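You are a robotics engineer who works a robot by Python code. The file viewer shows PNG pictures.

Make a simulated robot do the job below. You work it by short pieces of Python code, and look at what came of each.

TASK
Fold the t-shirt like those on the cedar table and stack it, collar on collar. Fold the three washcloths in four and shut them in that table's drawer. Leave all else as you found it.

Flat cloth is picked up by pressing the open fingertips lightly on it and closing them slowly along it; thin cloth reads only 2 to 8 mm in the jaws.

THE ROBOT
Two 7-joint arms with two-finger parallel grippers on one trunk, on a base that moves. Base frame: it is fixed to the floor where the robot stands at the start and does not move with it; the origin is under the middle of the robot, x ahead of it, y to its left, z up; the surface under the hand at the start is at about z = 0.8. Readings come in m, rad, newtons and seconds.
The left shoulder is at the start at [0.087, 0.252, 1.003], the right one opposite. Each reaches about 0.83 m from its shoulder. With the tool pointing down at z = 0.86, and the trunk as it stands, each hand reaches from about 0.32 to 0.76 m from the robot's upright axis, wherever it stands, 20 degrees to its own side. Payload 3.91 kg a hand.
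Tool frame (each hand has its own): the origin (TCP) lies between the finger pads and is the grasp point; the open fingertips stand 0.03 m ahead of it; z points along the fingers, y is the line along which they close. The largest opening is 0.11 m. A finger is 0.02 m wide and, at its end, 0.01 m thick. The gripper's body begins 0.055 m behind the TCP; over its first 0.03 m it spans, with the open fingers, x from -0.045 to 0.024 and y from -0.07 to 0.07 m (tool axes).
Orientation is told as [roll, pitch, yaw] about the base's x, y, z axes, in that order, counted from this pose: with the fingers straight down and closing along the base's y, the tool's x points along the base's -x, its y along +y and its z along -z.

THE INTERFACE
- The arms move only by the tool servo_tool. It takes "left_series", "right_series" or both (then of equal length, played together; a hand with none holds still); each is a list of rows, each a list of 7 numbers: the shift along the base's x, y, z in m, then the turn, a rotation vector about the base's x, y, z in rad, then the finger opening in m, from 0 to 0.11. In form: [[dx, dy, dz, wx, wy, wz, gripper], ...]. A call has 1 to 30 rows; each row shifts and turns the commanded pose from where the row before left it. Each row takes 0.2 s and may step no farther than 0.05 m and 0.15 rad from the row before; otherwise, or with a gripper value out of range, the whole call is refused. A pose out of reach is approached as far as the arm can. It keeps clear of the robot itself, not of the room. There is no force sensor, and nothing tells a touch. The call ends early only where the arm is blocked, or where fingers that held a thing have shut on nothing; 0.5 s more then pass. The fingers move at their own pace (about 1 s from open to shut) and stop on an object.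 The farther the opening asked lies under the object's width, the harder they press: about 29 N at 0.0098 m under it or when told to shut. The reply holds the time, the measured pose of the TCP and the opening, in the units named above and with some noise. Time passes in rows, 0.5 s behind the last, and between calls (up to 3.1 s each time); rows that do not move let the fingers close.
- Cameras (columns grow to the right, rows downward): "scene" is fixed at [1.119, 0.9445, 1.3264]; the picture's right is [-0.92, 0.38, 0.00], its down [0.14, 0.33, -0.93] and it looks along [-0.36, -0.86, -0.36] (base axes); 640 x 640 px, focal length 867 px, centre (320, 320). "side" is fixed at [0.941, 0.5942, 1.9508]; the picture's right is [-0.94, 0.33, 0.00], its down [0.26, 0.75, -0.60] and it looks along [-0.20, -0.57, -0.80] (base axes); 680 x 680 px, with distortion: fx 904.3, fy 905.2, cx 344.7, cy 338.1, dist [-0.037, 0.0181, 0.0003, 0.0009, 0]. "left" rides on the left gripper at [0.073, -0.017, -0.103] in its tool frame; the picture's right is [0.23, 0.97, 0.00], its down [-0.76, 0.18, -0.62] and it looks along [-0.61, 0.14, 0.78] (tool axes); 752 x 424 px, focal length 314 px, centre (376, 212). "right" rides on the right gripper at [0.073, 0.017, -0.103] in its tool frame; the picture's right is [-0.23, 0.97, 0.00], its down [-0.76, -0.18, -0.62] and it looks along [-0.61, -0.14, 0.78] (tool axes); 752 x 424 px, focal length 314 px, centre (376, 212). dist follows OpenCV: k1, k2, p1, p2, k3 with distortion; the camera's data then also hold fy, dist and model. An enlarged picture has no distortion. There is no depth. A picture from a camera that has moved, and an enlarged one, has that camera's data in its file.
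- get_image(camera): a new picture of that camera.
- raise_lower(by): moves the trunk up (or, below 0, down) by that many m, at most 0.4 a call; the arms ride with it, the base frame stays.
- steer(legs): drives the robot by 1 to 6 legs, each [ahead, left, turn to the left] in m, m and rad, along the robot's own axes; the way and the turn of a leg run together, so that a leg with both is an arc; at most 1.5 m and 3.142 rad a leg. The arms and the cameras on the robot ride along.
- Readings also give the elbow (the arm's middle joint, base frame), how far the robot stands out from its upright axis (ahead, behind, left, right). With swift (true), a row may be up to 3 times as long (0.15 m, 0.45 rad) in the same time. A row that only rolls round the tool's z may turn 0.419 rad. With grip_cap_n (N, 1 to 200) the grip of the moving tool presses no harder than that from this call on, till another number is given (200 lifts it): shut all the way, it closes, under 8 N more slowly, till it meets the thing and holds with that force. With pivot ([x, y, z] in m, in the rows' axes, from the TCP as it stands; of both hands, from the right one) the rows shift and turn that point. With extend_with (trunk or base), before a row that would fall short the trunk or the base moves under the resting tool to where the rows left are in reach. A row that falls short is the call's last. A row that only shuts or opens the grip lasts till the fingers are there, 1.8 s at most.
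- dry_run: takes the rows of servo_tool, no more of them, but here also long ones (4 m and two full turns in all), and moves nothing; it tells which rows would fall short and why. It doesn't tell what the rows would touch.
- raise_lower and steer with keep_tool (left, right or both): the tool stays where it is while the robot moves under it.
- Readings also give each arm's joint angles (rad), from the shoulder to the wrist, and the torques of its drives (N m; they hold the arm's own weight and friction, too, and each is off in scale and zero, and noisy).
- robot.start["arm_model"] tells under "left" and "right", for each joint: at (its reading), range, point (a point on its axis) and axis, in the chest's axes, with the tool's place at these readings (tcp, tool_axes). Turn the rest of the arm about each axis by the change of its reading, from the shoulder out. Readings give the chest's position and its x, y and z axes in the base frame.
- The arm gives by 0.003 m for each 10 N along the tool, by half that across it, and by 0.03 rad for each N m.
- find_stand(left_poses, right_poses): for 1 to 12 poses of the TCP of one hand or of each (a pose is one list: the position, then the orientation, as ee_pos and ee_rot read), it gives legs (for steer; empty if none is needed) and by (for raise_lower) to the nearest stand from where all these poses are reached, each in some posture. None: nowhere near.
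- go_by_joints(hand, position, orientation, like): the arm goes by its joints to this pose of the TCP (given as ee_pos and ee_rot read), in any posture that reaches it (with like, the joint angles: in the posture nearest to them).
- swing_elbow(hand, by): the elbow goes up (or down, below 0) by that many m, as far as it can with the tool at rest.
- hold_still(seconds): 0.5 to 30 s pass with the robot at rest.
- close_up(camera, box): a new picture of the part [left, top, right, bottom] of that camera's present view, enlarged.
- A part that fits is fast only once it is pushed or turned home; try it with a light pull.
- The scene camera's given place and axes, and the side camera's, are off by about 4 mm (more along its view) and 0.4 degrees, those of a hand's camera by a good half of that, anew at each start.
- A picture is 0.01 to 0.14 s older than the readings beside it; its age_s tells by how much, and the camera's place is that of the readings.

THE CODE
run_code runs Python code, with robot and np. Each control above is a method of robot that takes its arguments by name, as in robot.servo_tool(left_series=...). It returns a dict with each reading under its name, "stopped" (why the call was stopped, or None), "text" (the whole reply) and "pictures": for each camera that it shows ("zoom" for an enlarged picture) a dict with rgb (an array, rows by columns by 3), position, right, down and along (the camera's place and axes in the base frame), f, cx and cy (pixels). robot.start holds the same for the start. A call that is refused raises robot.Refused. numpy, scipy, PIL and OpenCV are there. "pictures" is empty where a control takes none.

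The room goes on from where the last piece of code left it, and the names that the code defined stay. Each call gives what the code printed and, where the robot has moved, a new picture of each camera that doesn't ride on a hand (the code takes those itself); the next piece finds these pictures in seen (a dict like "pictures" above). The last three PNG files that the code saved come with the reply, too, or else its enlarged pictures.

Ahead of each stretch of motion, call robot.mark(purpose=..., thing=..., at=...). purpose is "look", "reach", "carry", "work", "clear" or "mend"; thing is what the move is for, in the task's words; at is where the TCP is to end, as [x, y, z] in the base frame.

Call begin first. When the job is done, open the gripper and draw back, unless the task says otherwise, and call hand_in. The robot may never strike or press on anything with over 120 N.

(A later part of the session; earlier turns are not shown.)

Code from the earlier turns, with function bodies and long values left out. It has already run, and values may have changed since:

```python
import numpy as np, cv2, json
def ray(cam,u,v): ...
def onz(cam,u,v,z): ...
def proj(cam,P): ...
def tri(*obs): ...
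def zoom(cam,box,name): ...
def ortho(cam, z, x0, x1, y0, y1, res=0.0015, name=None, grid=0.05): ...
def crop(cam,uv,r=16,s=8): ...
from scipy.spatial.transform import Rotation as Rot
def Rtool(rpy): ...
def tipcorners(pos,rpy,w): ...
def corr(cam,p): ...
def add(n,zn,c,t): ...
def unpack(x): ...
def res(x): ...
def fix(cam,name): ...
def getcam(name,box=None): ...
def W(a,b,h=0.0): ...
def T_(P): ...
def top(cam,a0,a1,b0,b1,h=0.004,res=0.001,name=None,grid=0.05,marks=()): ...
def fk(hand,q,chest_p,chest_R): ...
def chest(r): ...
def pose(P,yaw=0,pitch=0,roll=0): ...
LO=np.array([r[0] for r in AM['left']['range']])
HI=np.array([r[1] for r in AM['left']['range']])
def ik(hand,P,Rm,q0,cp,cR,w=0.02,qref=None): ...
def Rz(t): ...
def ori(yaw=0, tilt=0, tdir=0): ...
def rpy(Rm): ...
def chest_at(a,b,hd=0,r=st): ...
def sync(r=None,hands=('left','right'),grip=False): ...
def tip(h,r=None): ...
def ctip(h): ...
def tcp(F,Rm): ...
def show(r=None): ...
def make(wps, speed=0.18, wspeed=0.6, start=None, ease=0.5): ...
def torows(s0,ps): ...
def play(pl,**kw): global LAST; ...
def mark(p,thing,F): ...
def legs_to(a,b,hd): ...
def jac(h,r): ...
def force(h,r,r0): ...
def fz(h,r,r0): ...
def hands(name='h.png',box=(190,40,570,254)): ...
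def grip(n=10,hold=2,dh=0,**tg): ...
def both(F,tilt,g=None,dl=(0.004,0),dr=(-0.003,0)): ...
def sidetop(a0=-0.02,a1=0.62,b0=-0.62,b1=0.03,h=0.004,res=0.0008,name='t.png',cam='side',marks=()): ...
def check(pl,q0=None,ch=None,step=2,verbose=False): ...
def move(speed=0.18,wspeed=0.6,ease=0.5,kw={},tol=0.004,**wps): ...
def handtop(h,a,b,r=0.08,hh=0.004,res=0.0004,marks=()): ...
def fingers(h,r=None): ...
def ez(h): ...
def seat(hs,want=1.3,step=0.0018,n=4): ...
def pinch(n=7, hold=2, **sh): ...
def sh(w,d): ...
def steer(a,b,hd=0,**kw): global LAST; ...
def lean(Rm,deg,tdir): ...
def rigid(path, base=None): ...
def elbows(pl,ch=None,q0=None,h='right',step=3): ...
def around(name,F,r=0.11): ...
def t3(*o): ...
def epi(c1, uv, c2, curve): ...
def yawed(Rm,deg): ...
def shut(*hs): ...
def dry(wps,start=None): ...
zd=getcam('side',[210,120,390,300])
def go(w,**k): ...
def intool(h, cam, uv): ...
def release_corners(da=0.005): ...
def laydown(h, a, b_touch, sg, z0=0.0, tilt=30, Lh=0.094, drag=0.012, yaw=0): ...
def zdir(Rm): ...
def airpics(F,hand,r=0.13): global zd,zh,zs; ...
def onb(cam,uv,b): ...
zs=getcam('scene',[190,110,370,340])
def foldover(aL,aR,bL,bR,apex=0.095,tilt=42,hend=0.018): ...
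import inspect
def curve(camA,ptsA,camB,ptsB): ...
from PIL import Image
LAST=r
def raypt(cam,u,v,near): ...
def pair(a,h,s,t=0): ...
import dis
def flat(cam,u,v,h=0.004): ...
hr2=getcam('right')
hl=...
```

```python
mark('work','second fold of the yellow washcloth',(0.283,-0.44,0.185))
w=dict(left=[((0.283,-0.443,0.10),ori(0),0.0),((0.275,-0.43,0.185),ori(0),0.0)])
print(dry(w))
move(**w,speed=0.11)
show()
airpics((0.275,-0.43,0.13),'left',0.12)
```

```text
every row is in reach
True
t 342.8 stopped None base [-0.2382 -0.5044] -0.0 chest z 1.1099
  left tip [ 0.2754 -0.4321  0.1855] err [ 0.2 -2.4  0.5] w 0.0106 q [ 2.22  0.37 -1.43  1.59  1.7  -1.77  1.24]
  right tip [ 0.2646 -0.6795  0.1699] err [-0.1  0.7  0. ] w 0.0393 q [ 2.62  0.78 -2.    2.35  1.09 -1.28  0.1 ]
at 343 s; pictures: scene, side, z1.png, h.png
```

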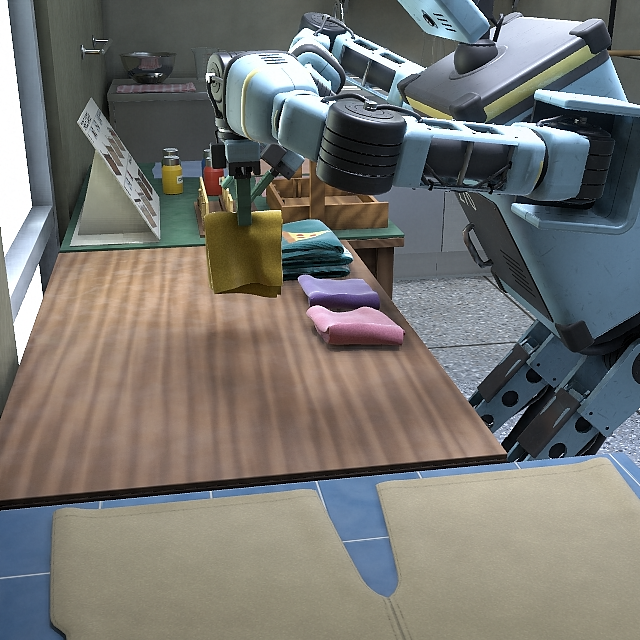

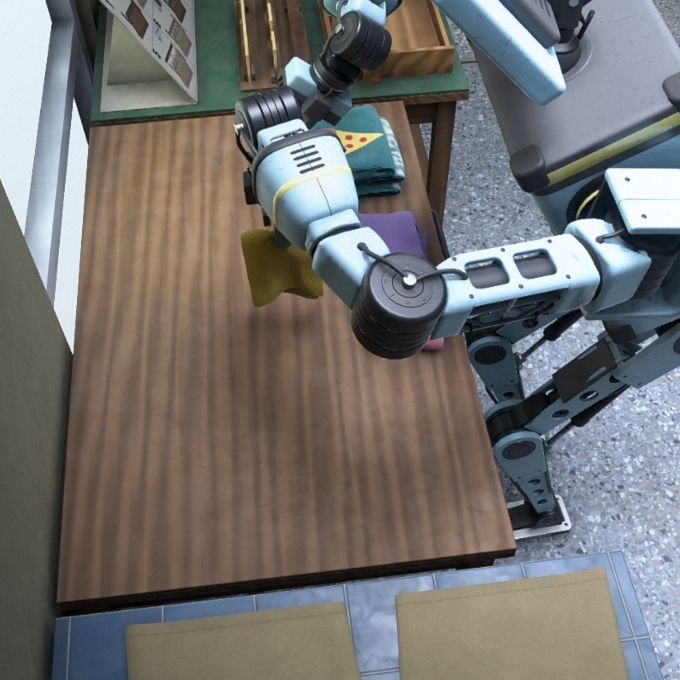

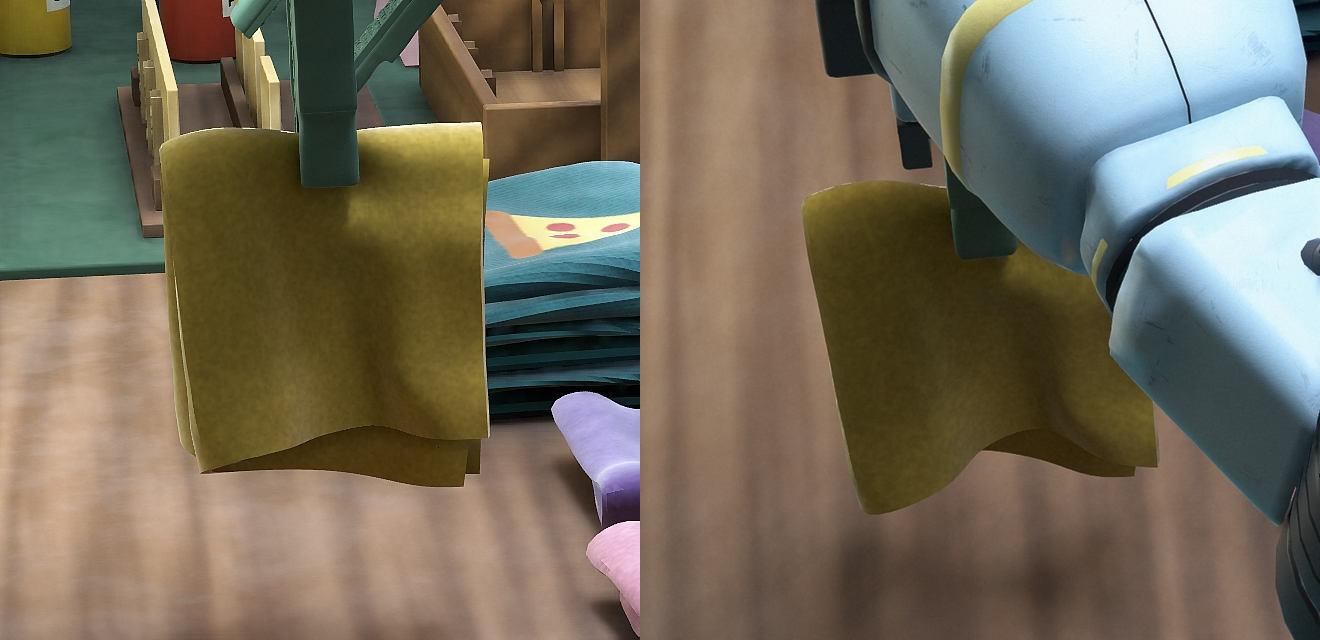

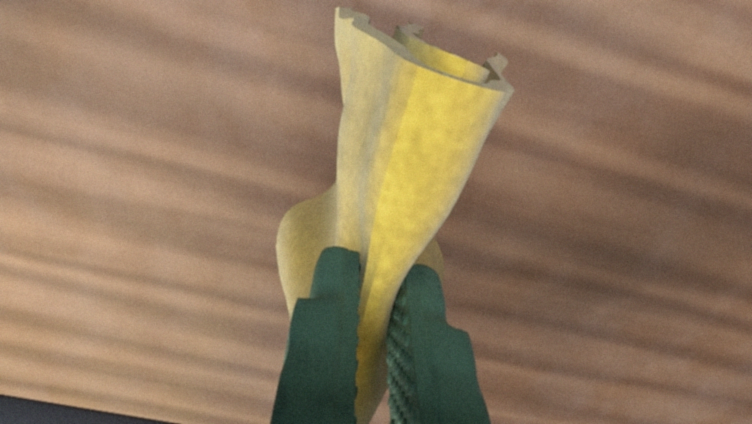

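```python
t3((zs,487,438),(zd,517,466))
t3((zs,465,486),(zd,495,475))
t3((zs,201,473),(zd,228,513))
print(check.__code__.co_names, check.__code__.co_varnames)
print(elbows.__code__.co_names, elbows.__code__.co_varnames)
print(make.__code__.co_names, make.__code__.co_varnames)
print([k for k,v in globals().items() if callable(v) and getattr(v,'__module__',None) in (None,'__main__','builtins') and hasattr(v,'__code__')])
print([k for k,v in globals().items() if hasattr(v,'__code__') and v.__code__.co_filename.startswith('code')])
```

```text
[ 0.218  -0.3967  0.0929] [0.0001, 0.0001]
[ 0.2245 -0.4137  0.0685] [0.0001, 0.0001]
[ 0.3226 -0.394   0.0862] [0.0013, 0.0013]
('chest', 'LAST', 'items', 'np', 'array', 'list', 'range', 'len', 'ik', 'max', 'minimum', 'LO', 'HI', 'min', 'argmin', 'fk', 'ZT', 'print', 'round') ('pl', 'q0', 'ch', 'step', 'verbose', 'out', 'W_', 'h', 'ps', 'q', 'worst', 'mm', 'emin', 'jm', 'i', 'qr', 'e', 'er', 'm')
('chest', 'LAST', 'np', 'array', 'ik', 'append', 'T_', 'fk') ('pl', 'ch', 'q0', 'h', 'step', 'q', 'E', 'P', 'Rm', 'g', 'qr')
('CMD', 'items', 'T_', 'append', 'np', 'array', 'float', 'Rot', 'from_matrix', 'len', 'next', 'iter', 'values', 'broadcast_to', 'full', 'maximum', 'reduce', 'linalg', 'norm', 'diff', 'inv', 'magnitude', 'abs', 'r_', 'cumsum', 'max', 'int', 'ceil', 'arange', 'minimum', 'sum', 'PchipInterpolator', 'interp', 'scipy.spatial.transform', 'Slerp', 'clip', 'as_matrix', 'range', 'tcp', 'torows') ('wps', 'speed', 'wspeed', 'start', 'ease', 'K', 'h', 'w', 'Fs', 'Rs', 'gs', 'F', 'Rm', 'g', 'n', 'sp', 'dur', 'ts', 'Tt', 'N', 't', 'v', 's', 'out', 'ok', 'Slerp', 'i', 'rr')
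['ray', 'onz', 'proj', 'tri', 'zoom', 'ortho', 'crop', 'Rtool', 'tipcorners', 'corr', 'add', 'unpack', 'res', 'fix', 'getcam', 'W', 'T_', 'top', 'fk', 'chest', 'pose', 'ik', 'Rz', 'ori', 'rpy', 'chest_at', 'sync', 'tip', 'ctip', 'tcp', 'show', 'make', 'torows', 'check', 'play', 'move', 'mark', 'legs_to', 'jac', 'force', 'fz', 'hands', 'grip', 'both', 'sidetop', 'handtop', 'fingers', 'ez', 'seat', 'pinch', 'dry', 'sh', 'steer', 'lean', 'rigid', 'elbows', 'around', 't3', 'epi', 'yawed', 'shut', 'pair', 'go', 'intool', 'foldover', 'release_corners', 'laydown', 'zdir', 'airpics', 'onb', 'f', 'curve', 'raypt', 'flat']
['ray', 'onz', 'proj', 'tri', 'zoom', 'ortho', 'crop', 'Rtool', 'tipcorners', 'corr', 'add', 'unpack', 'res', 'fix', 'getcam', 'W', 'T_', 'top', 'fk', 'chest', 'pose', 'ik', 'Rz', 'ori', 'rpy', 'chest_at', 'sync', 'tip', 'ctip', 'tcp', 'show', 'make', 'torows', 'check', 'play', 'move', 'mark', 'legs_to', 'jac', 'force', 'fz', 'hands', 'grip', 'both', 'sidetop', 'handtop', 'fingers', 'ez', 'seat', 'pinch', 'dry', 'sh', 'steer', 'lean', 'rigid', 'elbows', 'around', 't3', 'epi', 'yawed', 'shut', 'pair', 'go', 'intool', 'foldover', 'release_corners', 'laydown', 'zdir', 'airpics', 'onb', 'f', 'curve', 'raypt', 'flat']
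at 343 s; pictures: none, as the robot has not moved
```

```python
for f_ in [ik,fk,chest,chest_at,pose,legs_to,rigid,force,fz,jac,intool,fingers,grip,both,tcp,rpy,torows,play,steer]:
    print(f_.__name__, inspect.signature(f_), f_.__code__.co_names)
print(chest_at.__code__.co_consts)
print(chest(LAST))
print(LO,HI)
z=around('side',(-0.03,-0.665,-0.07),0.2); Image.fromarray(z['rgb']).save('z2.png')
z=around('scene',(-0.1,-0.665,-0.05),0.35); Image.fromarray(z['rgb']).save('z3.png')
```

```text
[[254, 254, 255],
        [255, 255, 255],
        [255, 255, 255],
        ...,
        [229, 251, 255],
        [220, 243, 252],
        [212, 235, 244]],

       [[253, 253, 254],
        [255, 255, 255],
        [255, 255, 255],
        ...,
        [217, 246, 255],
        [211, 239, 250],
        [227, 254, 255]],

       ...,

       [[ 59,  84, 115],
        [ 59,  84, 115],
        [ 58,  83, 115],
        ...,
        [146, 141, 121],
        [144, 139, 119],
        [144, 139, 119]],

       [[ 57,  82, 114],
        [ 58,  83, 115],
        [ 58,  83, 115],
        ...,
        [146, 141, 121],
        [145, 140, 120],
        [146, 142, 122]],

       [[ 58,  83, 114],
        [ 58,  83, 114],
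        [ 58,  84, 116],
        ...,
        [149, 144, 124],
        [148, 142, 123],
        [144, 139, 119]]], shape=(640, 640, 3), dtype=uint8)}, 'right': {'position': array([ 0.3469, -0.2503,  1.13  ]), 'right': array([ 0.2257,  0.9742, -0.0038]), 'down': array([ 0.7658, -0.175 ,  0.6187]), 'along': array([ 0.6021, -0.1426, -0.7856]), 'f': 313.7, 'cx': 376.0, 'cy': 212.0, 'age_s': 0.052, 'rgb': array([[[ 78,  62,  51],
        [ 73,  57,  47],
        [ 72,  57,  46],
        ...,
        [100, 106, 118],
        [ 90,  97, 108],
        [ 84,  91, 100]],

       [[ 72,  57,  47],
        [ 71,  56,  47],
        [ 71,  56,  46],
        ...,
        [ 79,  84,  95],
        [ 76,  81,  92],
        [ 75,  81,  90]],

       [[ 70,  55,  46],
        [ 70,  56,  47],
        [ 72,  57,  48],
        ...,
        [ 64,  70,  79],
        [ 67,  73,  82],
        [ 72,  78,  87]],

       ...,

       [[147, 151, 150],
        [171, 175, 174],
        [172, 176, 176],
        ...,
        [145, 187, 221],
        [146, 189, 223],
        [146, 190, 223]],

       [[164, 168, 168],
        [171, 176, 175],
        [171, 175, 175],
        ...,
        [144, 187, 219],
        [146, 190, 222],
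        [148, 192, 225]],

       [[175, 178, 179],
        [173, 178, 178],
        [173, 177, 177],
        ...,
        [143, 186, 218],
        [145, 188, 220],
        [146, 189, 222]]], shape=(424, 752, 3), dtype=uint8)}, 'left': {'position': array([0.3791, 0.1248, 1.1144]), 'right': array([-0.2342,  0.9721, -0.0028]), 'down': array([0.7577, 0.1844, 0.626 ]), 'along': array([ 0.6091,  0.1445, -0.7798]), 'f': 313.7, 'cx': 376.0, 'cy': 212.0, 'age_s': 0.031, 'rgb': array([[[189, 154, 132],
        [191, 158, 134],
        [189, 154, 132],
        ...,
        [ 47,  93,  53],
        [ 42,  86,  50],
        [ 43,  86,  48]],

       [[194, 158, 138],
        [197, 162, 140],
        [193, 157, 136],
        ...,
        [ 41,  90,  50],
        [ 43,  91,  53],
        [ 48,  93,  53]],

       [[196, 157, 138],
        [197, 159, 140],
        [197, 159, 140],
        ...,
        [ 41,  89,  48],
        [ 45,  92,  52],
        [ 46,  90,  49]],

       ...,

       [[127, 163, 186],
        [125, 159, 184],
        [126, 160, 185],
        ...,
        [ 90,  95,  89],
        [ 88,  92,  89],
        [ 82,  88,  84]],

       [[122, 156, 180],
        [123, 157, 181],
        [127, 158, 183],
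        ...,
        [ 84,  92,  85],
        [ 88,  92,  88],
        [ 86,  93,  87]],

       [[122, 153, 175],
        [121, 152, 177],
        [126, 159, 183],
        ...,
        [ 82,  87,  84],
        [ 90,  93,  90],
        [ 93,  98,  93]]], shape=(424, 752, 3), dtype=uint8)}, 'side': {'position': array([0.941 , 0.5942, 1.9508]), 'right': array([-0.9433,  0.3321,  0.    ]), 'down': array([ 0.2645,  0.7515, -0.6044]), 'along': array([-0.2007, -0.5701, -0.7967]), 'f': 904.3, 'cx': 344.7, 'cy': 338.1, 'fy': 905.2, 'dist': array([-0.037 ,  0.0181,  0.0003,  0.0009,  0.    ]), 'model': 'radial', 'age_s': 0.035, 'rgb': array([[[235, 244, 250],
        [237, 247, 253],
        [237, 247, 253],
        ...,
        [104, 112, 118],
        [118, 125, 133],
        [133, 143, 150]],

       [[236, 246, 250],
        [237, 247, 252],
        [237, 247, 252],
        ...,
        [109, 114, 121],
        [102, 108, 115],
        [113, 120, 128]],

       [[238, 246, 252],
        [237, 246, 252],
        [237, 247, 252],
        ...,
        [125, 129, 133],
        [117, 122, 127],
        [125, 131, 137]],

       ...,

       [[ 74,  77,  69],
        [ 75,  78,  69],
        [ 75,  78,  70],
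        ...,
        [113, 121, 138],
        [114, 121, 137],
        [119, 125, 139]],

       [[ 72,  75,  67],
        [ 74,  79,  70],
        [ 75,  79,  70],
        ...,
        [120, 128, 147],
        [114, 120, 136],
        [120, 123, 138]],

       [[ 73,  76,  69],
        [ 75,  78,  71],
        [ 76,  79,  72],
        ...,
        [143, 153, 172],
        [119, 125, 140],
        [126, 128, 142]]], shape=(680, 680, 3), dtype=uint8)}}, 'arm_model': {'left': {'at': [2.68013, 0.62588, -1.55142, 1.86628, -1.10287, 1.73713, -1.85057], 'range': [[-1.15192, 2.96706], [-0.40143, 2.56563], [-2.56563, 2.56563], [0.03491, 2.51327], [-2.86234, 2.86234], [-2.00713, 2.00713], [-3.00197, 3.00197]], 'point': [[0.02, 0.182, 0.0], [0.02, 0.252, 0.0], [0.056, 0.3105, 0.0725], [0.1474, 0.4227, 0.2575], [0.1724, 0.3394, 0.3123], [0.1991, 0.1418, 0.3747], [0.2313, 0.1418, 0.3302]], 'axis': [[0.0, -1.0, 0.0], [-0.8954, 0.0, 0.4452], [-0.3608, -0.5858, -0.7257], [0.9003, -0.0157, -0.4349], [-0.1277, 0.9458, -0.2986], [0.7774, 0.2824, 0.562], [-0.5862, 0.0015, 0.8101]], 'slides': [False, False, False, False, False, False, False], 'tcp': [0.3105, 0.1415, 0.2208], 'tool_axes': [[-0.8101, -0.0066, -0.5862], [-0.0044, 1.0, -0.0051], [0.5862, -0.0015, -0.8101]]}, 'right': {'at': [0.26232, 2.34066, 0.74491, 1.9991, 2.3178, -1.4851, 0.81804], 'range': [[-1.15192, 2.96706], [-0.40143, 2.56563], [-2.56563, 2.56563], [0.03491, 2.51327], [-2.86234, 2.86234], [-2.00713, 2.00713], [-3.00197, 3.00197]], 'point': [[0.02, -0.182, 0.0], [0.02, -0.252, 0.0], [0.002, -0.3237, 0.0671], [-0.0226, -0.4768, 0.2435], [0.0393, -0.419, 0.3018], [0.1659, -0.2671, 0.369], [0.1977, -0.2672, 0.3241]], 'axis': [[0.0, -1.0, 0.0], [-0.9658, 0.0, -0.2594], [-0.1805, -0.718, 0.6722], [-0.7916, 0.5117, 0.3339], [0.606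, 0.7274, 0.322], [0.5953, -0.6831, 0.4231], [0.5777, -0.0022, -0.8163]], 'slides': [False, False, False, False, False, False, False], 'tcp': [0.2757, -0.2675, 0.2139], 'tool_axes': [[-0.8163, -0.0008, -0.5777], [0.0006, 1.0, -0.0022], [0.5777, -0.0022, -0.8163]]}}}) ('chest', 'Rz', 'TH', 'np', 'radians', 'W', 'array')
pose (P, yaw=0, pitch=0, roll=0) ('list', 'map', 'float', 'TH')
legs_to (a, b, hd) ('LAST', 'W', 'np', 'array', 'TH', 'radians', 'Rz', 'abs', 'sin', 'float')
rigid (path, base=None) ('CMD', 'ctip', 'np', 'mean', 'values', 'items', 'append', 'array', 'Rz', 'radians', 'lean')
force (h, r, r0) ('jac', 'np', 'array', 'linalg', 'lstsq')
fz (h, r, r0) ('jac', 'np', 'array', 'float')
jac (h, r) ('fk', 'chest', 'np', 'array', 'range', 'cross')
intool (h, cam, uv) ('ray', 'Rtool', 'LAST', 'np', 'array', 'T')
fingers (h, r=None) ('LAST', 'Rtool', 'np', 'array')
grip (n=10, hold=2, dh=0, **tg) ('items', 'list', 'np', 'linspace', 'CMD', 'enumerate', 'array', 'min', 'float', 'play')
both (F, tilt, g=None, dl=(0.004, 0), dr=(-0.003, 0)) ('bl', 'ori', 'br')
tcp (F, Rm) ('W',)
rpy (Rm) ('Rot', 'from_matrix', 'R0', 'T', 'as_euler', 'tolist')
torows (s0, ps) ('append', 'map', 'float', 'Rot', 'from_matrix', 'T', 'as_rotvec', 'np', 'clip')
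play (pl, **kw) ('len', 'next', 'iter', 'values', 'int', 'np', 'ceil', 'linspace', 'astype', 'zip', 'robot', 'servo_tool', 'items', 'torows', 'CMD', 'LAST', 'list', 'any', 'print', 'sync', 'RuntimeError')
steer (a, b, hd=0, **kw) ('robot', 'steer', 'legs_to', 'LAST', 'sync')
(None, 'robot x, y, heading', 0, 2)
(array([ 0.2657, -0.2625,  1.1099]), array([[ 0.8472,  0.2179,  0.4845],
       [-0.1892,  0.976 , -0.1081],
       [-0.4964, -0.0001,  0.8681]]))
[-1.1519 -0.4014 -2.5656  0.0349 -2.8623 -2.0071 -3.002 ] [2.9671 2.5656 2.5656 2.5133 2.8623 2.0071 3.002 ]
at 344 s; pictures: z2.png, z3.png
```

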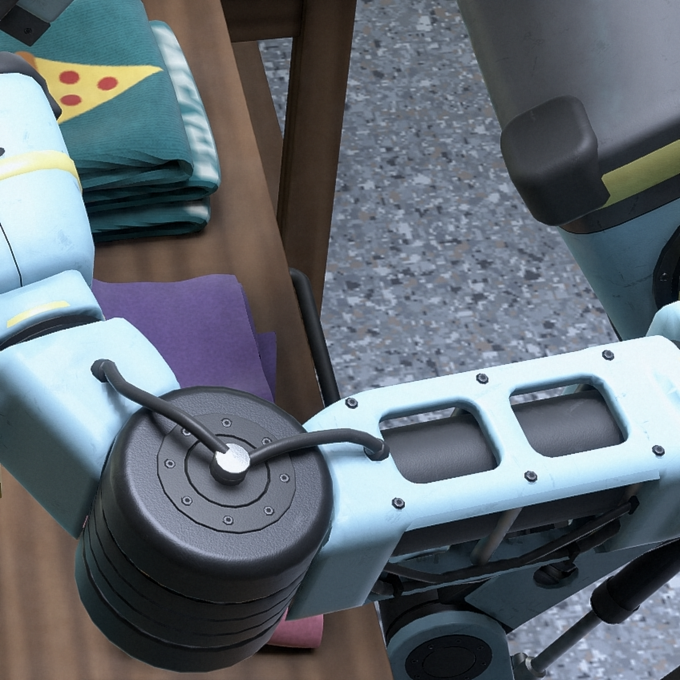

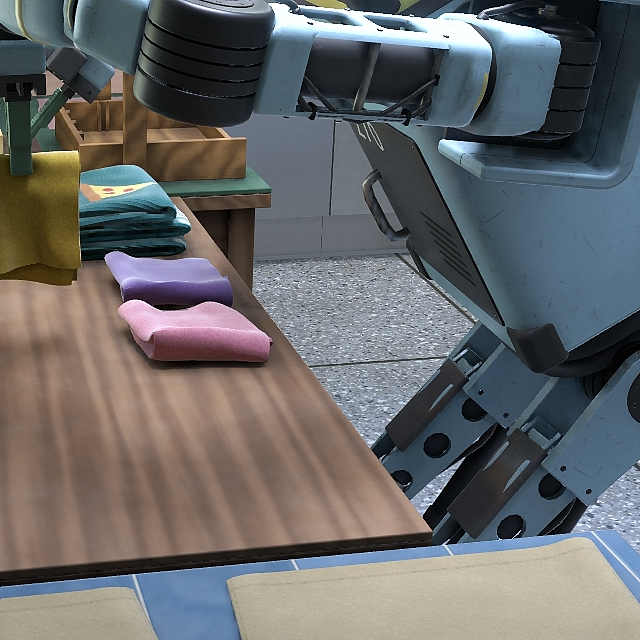

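```python
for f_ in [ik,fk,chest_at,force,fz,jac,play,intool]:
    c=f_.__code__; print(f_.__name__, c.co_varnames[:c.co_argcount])
BN=np.array([-0.2382,-0.5044,0])
def side_lean(Rm,deg):
    # turn about the tool's own y
    return Rm@Rot.from_rotvec([0,np.radians(deg),0]).as_matrix()
def vdry(B,wps):
    d=BN-np.array([B[0],B[1],0])
    return dry({h:[(tuple(np.array(F)+d),Rm,g) for F,Rm,g in w] for h,w in wps.items()})
Hb=np.array([-0.031,-0.665,-0.092])
def zt(Rm):
    z=Rm[:,2]; return T_(W(0,0,0)+z)
for B in [(-0.55,-0.58),(-0.53,-0.56)]:
  for t,sl in [(45,0),(45,20),(45,-20),(45,30),(45,-30)]:
    Rm=side_lean(ori(90,t,0),sl); z=zt(Rm)
    if z[1]<-0.01: continue
    G=Hb+0.012*z
    print(B,t,sl,np.round(z,2))
    vdry(B,dict(right=[(tuple(G-0.08*z),Rm,0.03),(tuple(G),Rm,0.03)]+[(tuple(G-[x,0,0]),Rm,0.03) for x in (0.1,0.15,0.2,0.24)]))
```

```text
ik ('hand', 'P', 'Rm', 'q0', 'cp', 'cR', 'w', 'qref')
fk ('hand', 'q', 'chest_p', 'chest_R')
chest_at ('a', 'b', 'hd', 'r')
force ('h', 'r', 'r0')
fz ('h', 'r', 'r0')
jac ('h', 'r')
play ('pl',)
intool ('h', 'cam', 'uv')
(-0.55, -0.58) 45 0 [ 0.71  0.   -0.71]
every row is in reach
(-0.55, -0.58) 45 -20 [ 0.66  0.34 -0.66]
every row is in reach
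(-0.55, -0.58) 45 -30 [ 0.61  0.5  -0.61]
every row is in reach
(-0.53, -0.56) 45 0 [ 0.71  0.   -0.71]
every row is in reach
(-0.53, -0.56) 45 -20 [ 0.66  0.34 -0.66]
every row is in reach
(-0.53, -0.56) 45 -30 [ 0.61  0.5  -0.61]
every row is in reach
at 344 s; pictures: scene, side
```

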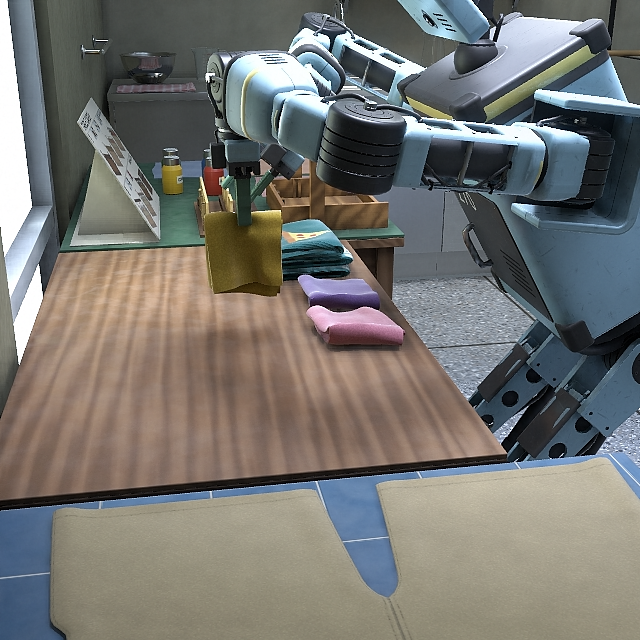

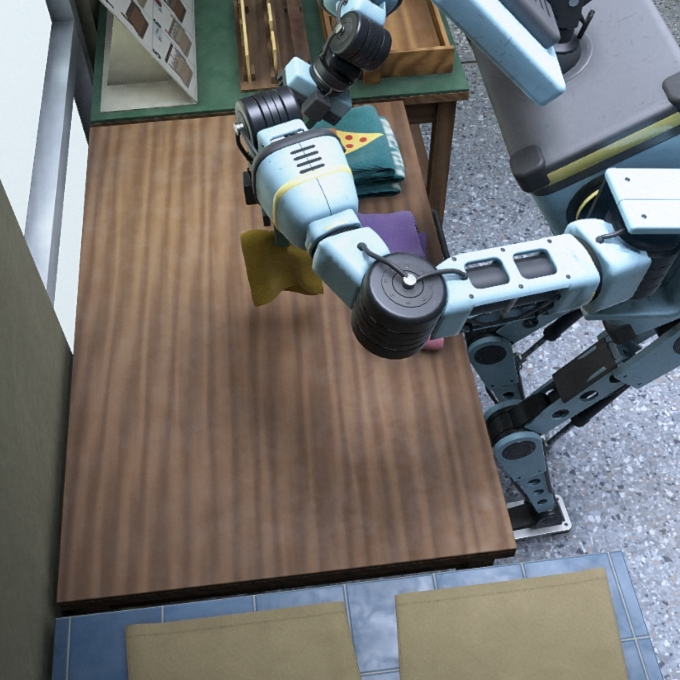

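```python
for z in (0.0,0.2,0.4):
    print(z,[np.round(T_(onz(hr2,u,v,z)),2) for u,v in [(625,170),(748,130),(700,250),(660,190)]])
a_=getcam('right'); b_=getcam('left')
Image.fromarray(np.vstack([a_['rgb'],b_['rgb']])).save('h.png')
S0=robot.start['pictures']
Image.fromarray(np.hstack([np.pad(S0['scene']['rgb'],((0,40),(0,0),(0,0))),S0['side']['rgb']])).save('z2.png')
print([np.round(T_(onz(S0['side'],u,v,0)),2) for u,v in [(679,0),(679,340),(679,679),(560,0)]])
print([np.round(T_(onz(S0['scene'],u,v,0)),2) for u,v in [(639,280),(639,400),(639,500)]])
print(LAST['stands out'])
```

```text
0.0 [array([-1.15,  0.55, -0.8 ]), array([-1.97,  0.61, -0.8 ]), array([-2.16,  1.69, -0.8 ]), array([-1.47,  0.82, -0.8 ])]
0.2 [array([-0.89,  0.34, -0.6 ]), array([-1.55,  0.38, -0.6 ]), array([-1.71,  1.27, -0.6 ]), array([-1.14,  0.56, -0.6 ])]
0.4 [array([-0.62,  0.13, -0.4 ]), array([-1.13,  0.16, -0.4 ]), array([-1.26,  0.85, -0.4 ]), array([-0.82,  0.3 , -0.4 ])]
[array([-1.35, -2.45, -0.8 ]), array([-0.79, -0.87, -0.8 ]), array([-0.48, -0.01, -0.8 ]), array([-0.9, -2.5, -0.8])]
[array([-1.84, -2.82, -0.8 ]), array([-1.16, -1.6 , -0.8 ]), array([-0.84, -1.02, -0.8 ])]
[0.56, 0.3, 0.41, 0.54]
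at 344 s; pictures: h.png, z2.png
```

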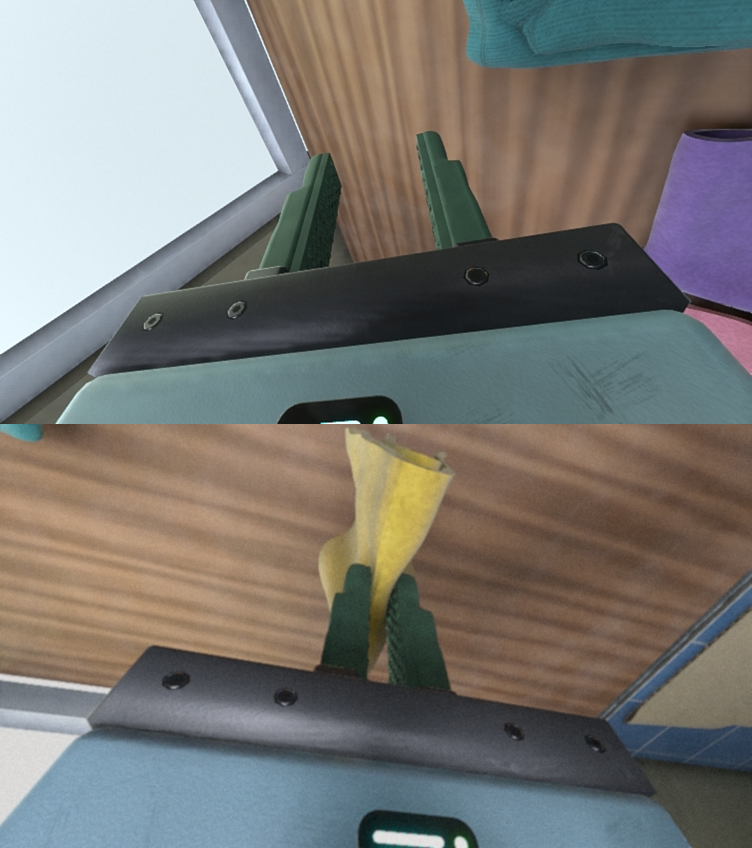

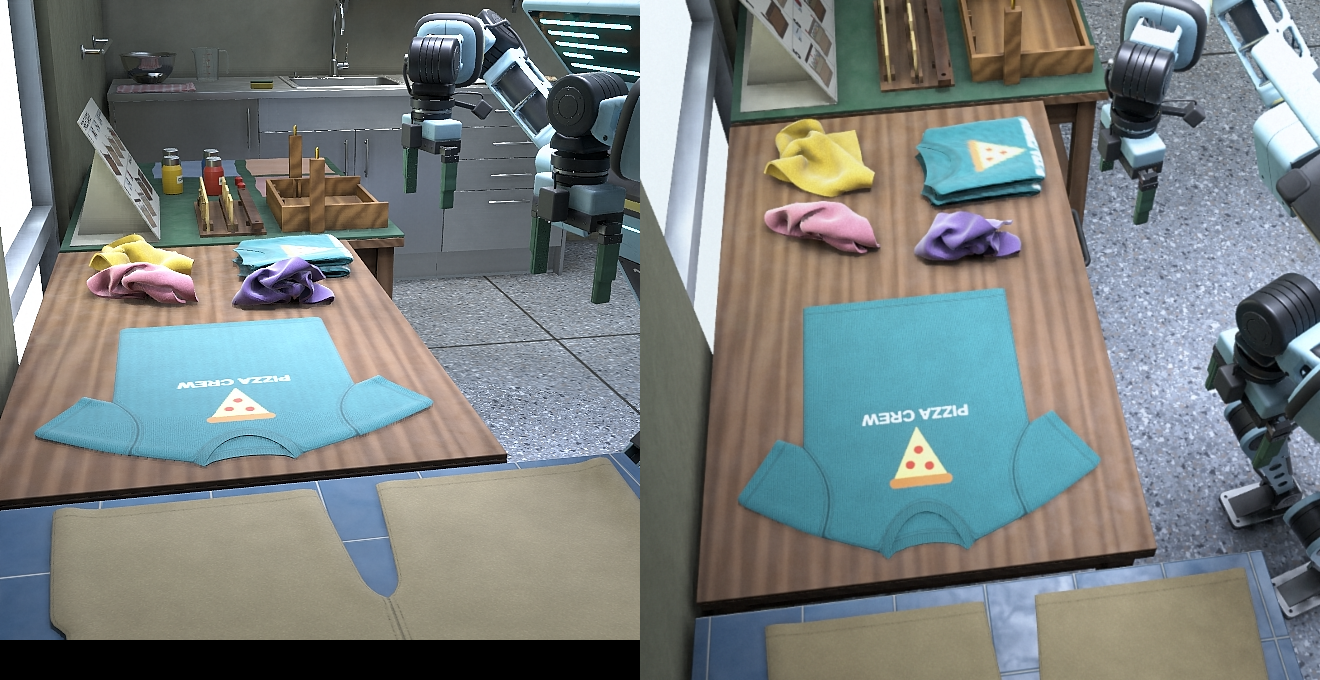

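```python
B=(-0.53,-0.58)
print('left into drawer'); vdry(B,dict(left=[((-0.09,-0.53,0.0),ori(0),0.0),((-0.09,-0.58,-0.07),ori(0,8,90),0.0),((-0.09,-0.64,-0.115),ori(0,20,90),0.0)],right=[((-0.1,-0.85,0.1),ori(0),0.04),((-0.1,-0.85,0.1),ori(0),0.04),((-0.1,-0.85,0.1),ori(0),0.04)]))
print('left into drawer 2'); vdry(B,dict(left=[((-0.09,-0.64,0.0),ori(0),0.0),((-0.09,-0.58,-0.07),ori(0,8,-90),0.0),((-0.09,-0.53,-0.115),ori(0,25,-90),0.0)],right=[((-0.1,-0.85,0.1),ori(0),0.04)]*3))
print('left pink'); vdry(B,dict(left=[((0.10,-0.36,0.08),ori(0),0.06),((0.10,-0.36,0.005),ori(0),0.06),((0.10,-0.36,0.15),ori(0),0.06)]))
print('left pink tilted'); vdry(B,dict(left=[((0.10,-0.36,0.08),ori(0,35,-90),0.06),((0.10,-0.36,0.005),ori(0,35,-90),0.06),((0.10,-0.36,0.15),ori(0),0.06)]))
print('right purple'); vdry(B,dict(right=[((0.093,-0.52,0.08),ori(0),0.06),((0.093,-0.52,0.005),ori(0),0.06),((0.093,-0.52,0.15),ori(0),0.06)],left=[((0.0,-0.3,0.15),ori(0),0.04)]*3))
print('left purple'); vdry(B,dict(left=[((0.093,-0.52,0.08),ori(0),0.06),((0.093,-0.52,0.005),ori(0,30,-90),0.06),((0.093,-0.52,0.15),ori(0),0.06)],right=[((-0.1,-0.85,0.1),ori(0),0.04)]*3))
print('right drawer'); vdry(B,dict(right=[((-0.09,-0.70,0.0),ori(0),0.0),((-0.09,-0.75,-0.07),ori(0,8,90),0.0),((-0.09,-0.80,-0.115),ori(0,20,90),0.0)]))
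```

```text
left into drawer
every row is in reach
left into drawer 2
every row is in reach
left pink
every row is in reach
left pink tilted
every row is in reach
right purple
right hand would fall short: row 2, 3 (row 2: the arm would meet the robot's body; short by 0.023 m and 0.0 rad; no clear posture reaches the last pose from here; it does with the base 0.0 m ahead and 0.1 to the left; it does with the tool turned by [0.14, -0.227, 0.0] rad about the base axes; with extend_with the robot looks for a place from which the rows are in reach)
left purple
every row is in reach
right drawer
every row is in reach
at 344 s; pictures: scene, side
```

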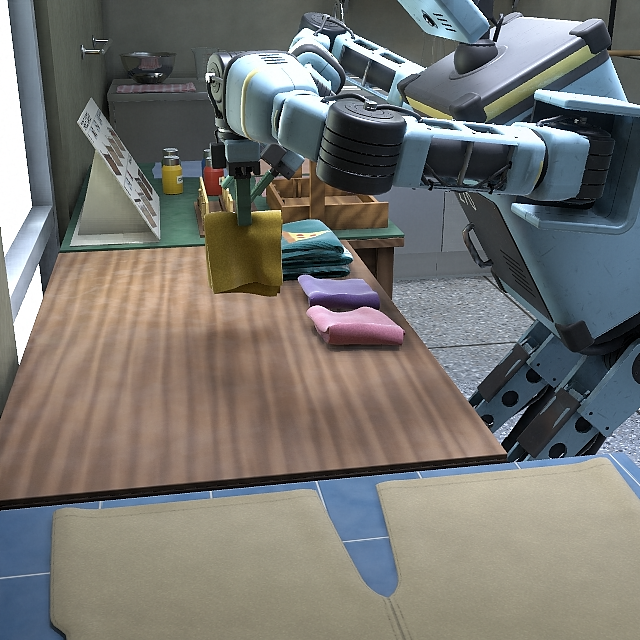

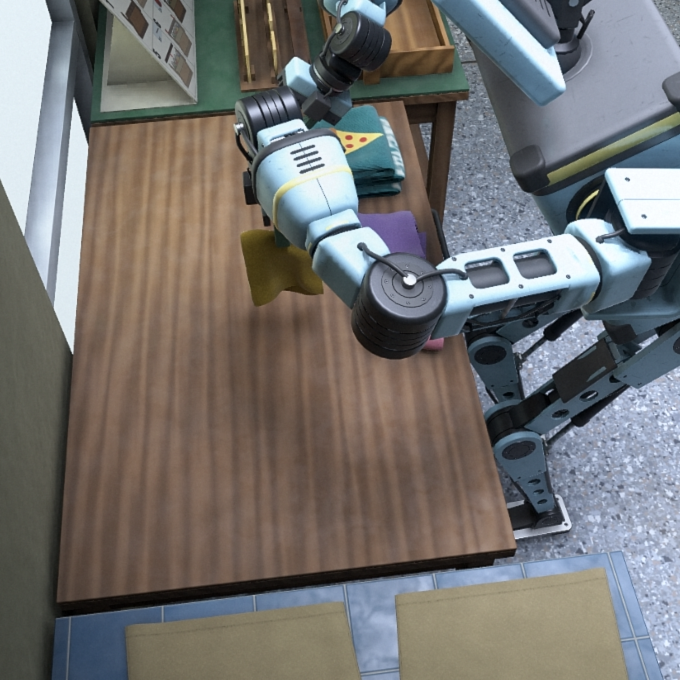

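```python
B=(-0.52,-0.555)
print('left into drawer'); vdry(B,dict(left=[((-0.09,-0.53,0.0),ori(0),0.0),((-0.09,-0.58,-0.07),ori(0,8,90),0.0),((-0.09,-0.635,-0.115),ori(0,20,90),0.0)],right=[((-0.1,-0.85,0.1),ori(0),0.04)]*3))
print('left into drawer 2'); vdry(B,dict(left=[((-0.09,-0.64,0.0),ori(0),0.0),((-0.09,-0.58,-0.07),ori(0,8,-90),0.0),((-0.09,-0.53,-0.115),ori(0,25,-90),0.0)],right=[((-0.1,-0.85,0.1),ori(0),0.04)]*3))
print('right purple'); vdry(B,dict(right=[((0.093,-0.52,0.08),ori(0),0.06),((0.093,-0.52,0.005),ori(0),0.06),((0.093,-0.52,0.15),ori(0),0.06)],left=[((0.0,-0.3,0.15),ori(0),0.04)]*3))
Rm=side_lean(ori(90,48,0),-15); z=zt(Rm); G=Hb+0.012*z
print('pull'); vdry(B,dict(right=[(tuple(G-0.08*z),Rm,0.03),(tuple(G),Rm,0.03)]+[(tuple(G-[x,0,0]),Rm,0.03) for x in (0.1,0.15,0.2,0.24,0.28,0.3)]))
```

```text
left into drawer
every row is in reach
left into drawer 2
every row is in reach
right purple
every row is in reach
pull
right hand would fall short: row 7, 8 (row 7: the arm would meet the robot's body; short by 0.014 m and 0.0 rad; the last pose is in reach with the trunk moved by 0.15 m; with extend_with the robot looks for a place from which the rows are in reach)
at 344 s; pictures: scene, side
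```

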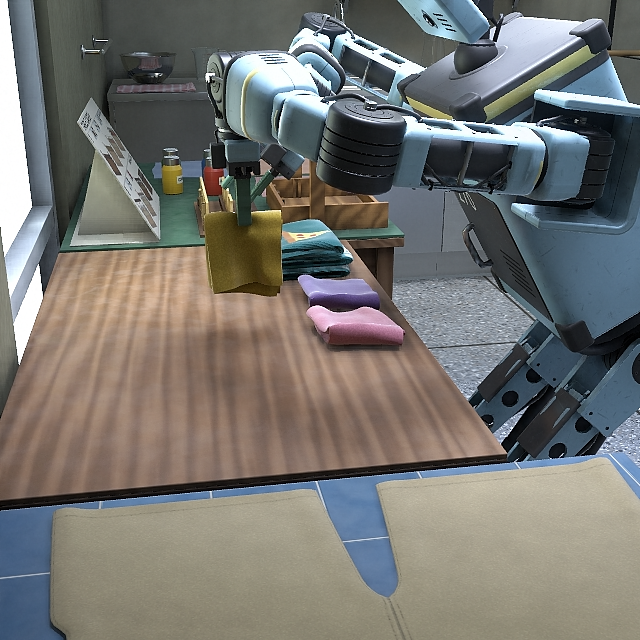

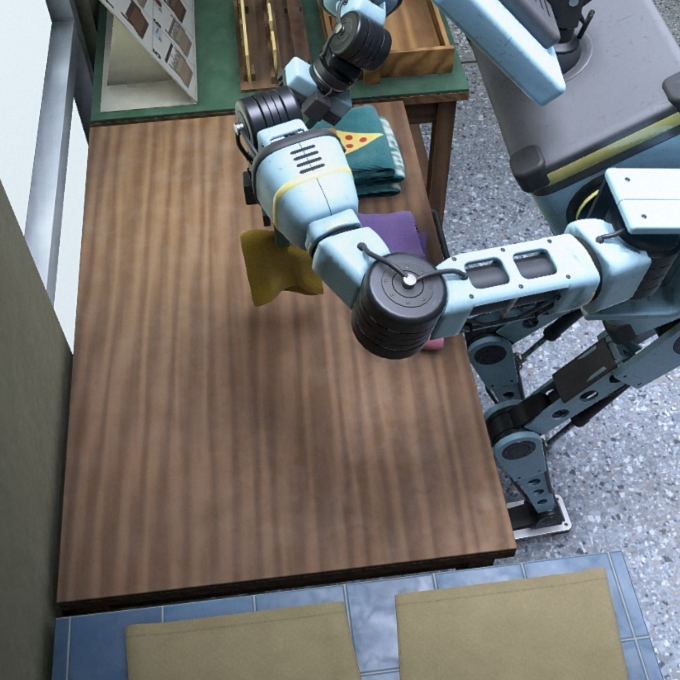

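```python
mark('carry','yellow washcloth to the drawer',(-0.007,-0.482,0.185))
steer(-0.52,-0.555,0)
show(); print(T_(LAST['left_elbow']),T_(LAST['right_elbow']))
hr=getcam('right'); hl=getcam('left')
Image.fromarray(np.vstack([hr['rgb'],hl['rgb']])).save('h.png')
```

```text
t 346.4 stopped None base [-0.5191 -0.5476] -1.0 chest z 1.1099
  left tip [-0.0031 -0.4892  0.1856] err [0. 0. 0.] w 0.0106 q [ 2.22  0.37 -1.43  1.59  1.7  -1.77  1.24]
  right tip [-0.0184 -0.7374  0.1707] err [0. 0. 0.] w 0.0393 q [ 2.62  0.78 -2.    2.35  1.08 -1.28  0.1 ]
[-0.1222 -0.2135  0.3451] [-0.2292 -1.0235  0.419 ]
at 346 s; pictures: scene, side, h.png
```

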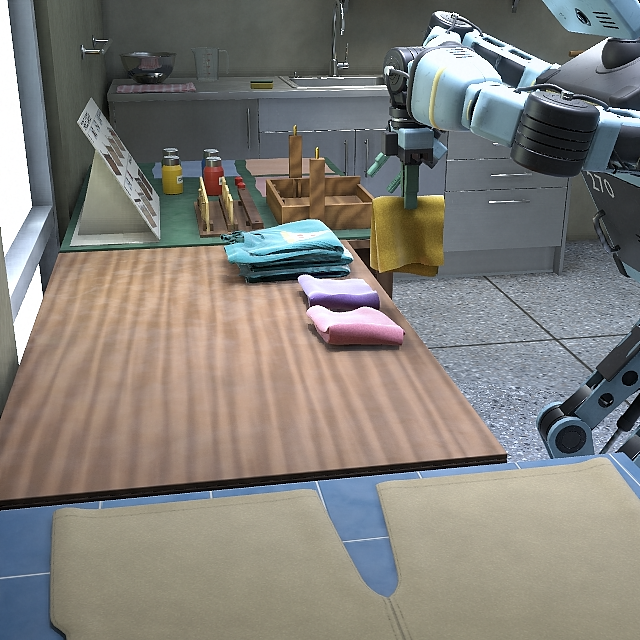

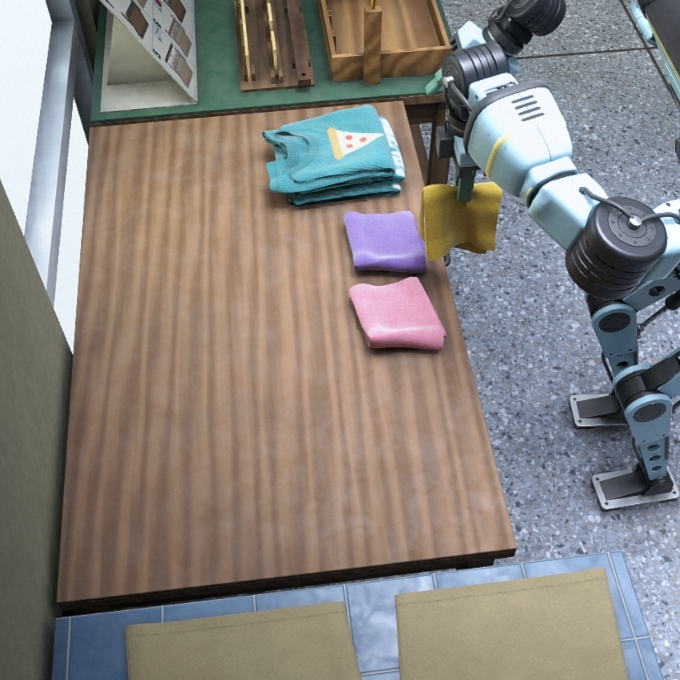

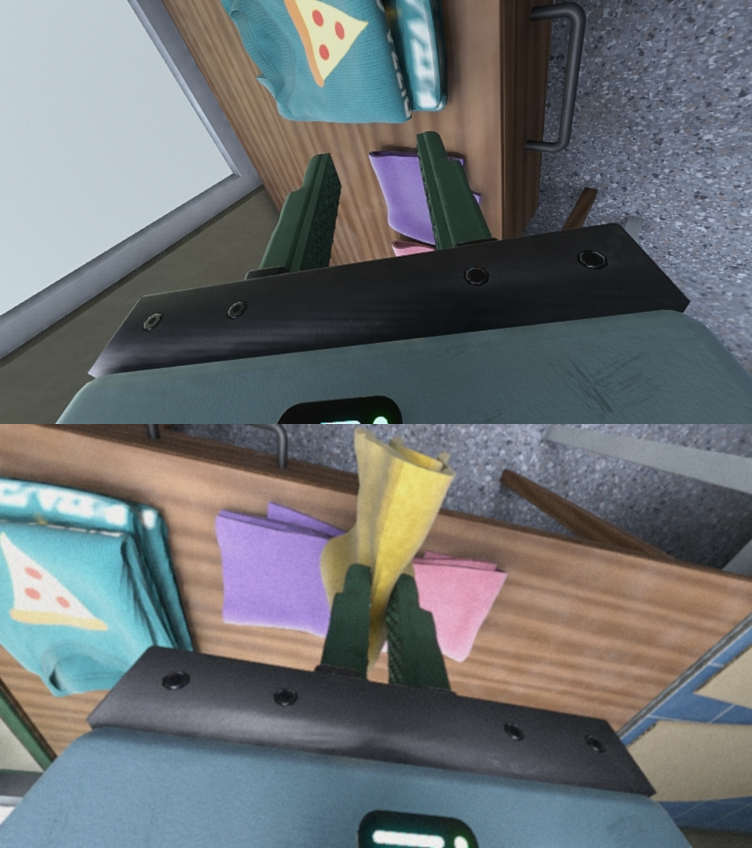

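```python
hr0=hr
hz0=getcam('right',(460,0,660,170)); Image.fromarray(hz0['rgb']).save('z2.png')
RH=side_lean(ori(90,50,0),-15); zH=zt(RH); G=Hb+0.012*zH
pre=G-0.085*zH
print(pre)
w=dict(right=[((-0.085,-0.72,0.09),side_lean(ori(90,45,0),-8),0.035),(tuple(pre),RH,0.03)])
ok=dry(w); pl=make(w,speed=0.16); print(elbows(pl))
if ok:
    mark('reach','drawer handle',tuple(G))
    move(**w,speed=0.16)
    show(); print(T_(LAST['right_elbow']))
    hr1=getcam('right'); Image.fromarray(hr1['rgb']).save('h.png')
```

```text
[-0.085  -0.6839 -0.0467]
right hand would fall short: row 1, 2 (row 1: joint 4 at its end (1 is at the shoulder); short by 0.048 m and 0.07 rad; another posture of the arm reaches the last pose; with extend_with the robot looks for a place from which the rows are in reach)
[[-0.2293 -1.0273  0.4109]
 [-0.2174 -1.0268  0.3838]
 [-0.2    -1.0231  0.308 ]
 [-0.1951 -1.009   0.2418]
 [-0.1961 -1.0083  0.2352]]
at 349 s; pictures: scene, side, z2.png
```

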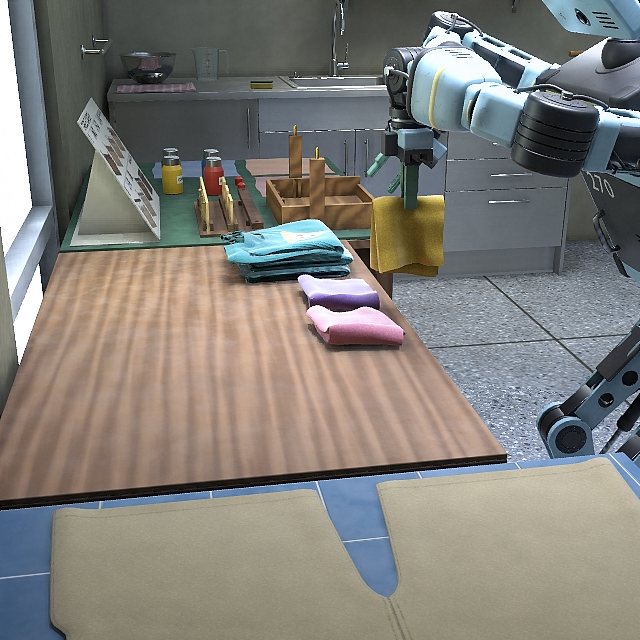

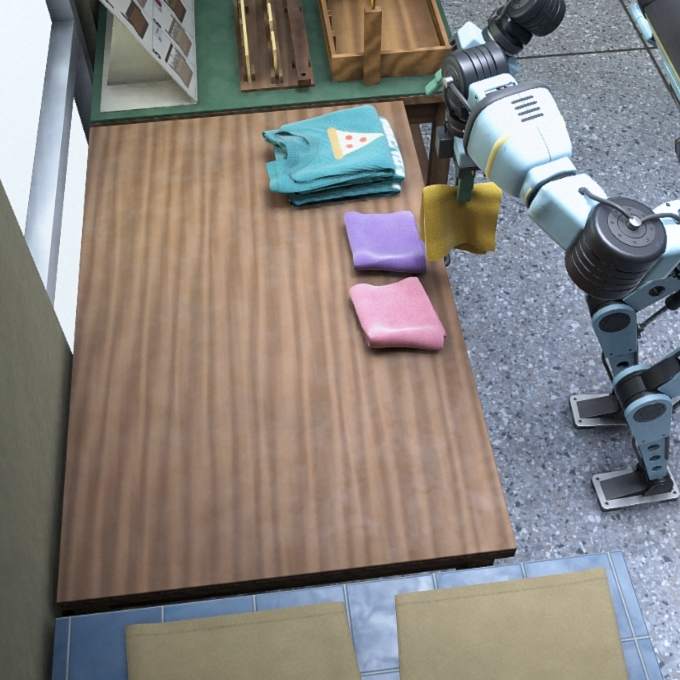

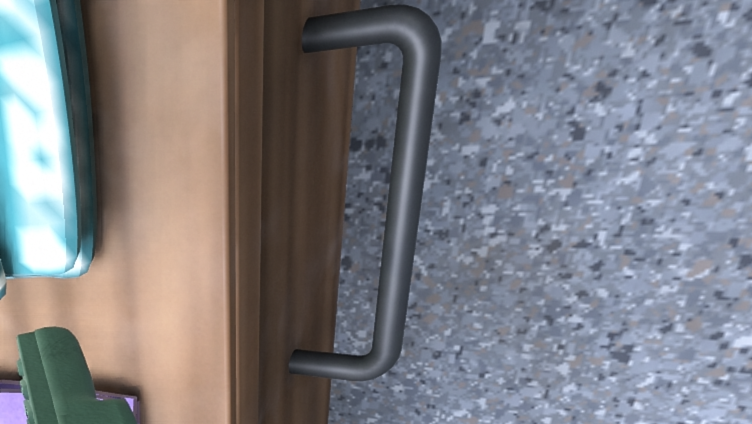

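```python
w=dict(right=[((-0.045,-0.715,0.045),side_lean(ori(90,42,0),-8),0.035),(tuple(pre),RH,0.03)])
ok=dry(w); pl=make(w,speed=0.16); print(elbows(pl))
ok2=dry(dict(right=w['right']+[(tuple(G),RH,0.03)]+[(tuple(G-[x,0,0]),RH,0.03) for x in (0.1,0.15,0.2,0.24)]))
if ok and ok2:
    mark('reach','drawer handle',tuple(G))
    move(**w,speed=0.16)
    show(); print(T_(LAST['right_elbow']))
    hr1=getcam('right'); Image.fromarray(hr1['rgb']).save('h.png')
```

```text
every row is in reach
[[-0.2276 -1.0262  0.4097]
 [-0.2141 -1.0331  0.3508]
 [-0.2072 -1.0294  0.272 ]
 [-0.2088 -1.0181  0.2199]
 [-0.2094 -1.0185  0.2193]]
every row is in reach
t 351.2 stopped None base [-0.5195 -0.5476] -1.0 chest z 1.1097
  left tip [-0.0029 -0.4891  0.1852] err [ 0.3  0.1 -0.4] w 0.0106 q [ 2.22  0.37 -1.43  1.59  1.7  -1.77  1.24]
  right tip [-0.0847 -0.6832 -0.0462] err [0.4 0.6 0.4] w 0.0315 q [ 1.86  0.74 -2.2   2.36 -0.12 -1.26  0.46]
[-0.205  -1.0163  0.223 ]
at 351 s; pictures: scene, side, h.png
```

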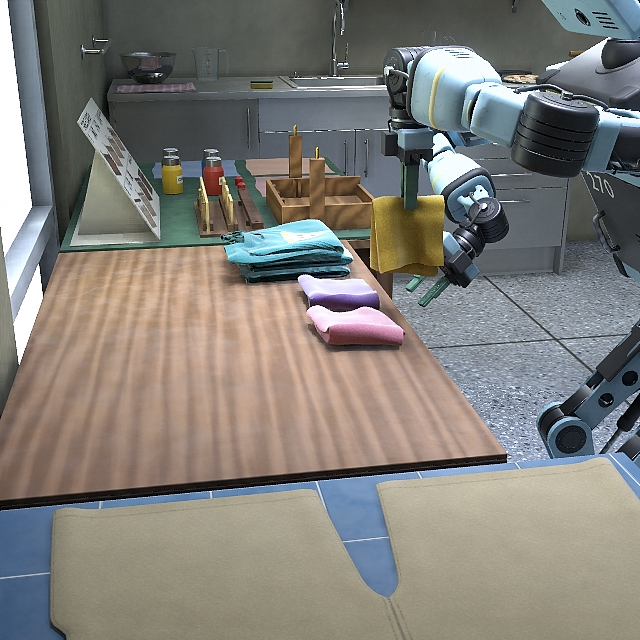

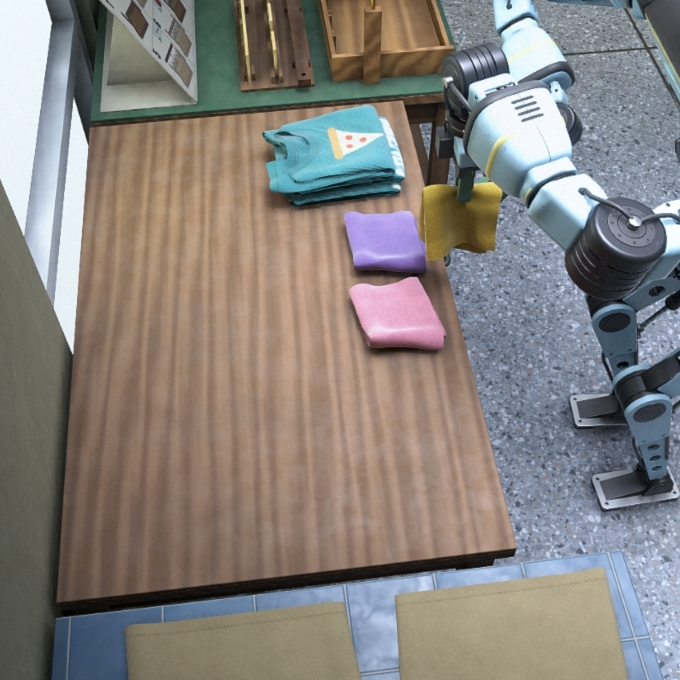

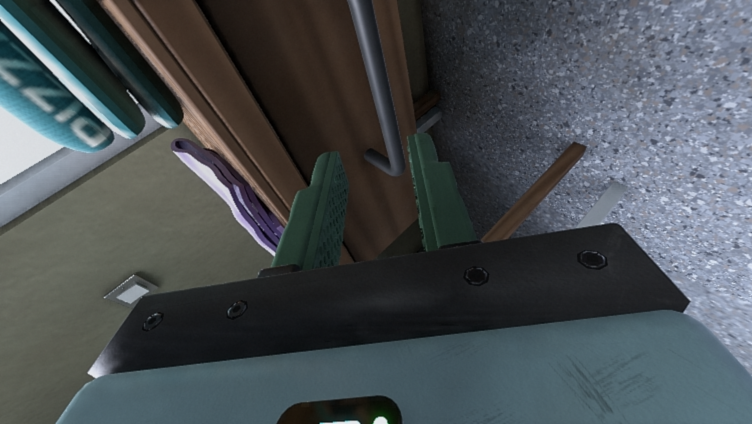

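```python
hz1=getcam('right',(230,0,530,200))
im=np.clip((hz1['rgb']/255.)**0.6*255,0,255).astype(np.uint8); Image.fromarray(im).save('z2.png')
print(hz1['rgb'].shape)
```

```text
(424, 752, 3)
at 352 s; pictures: z2.png
```

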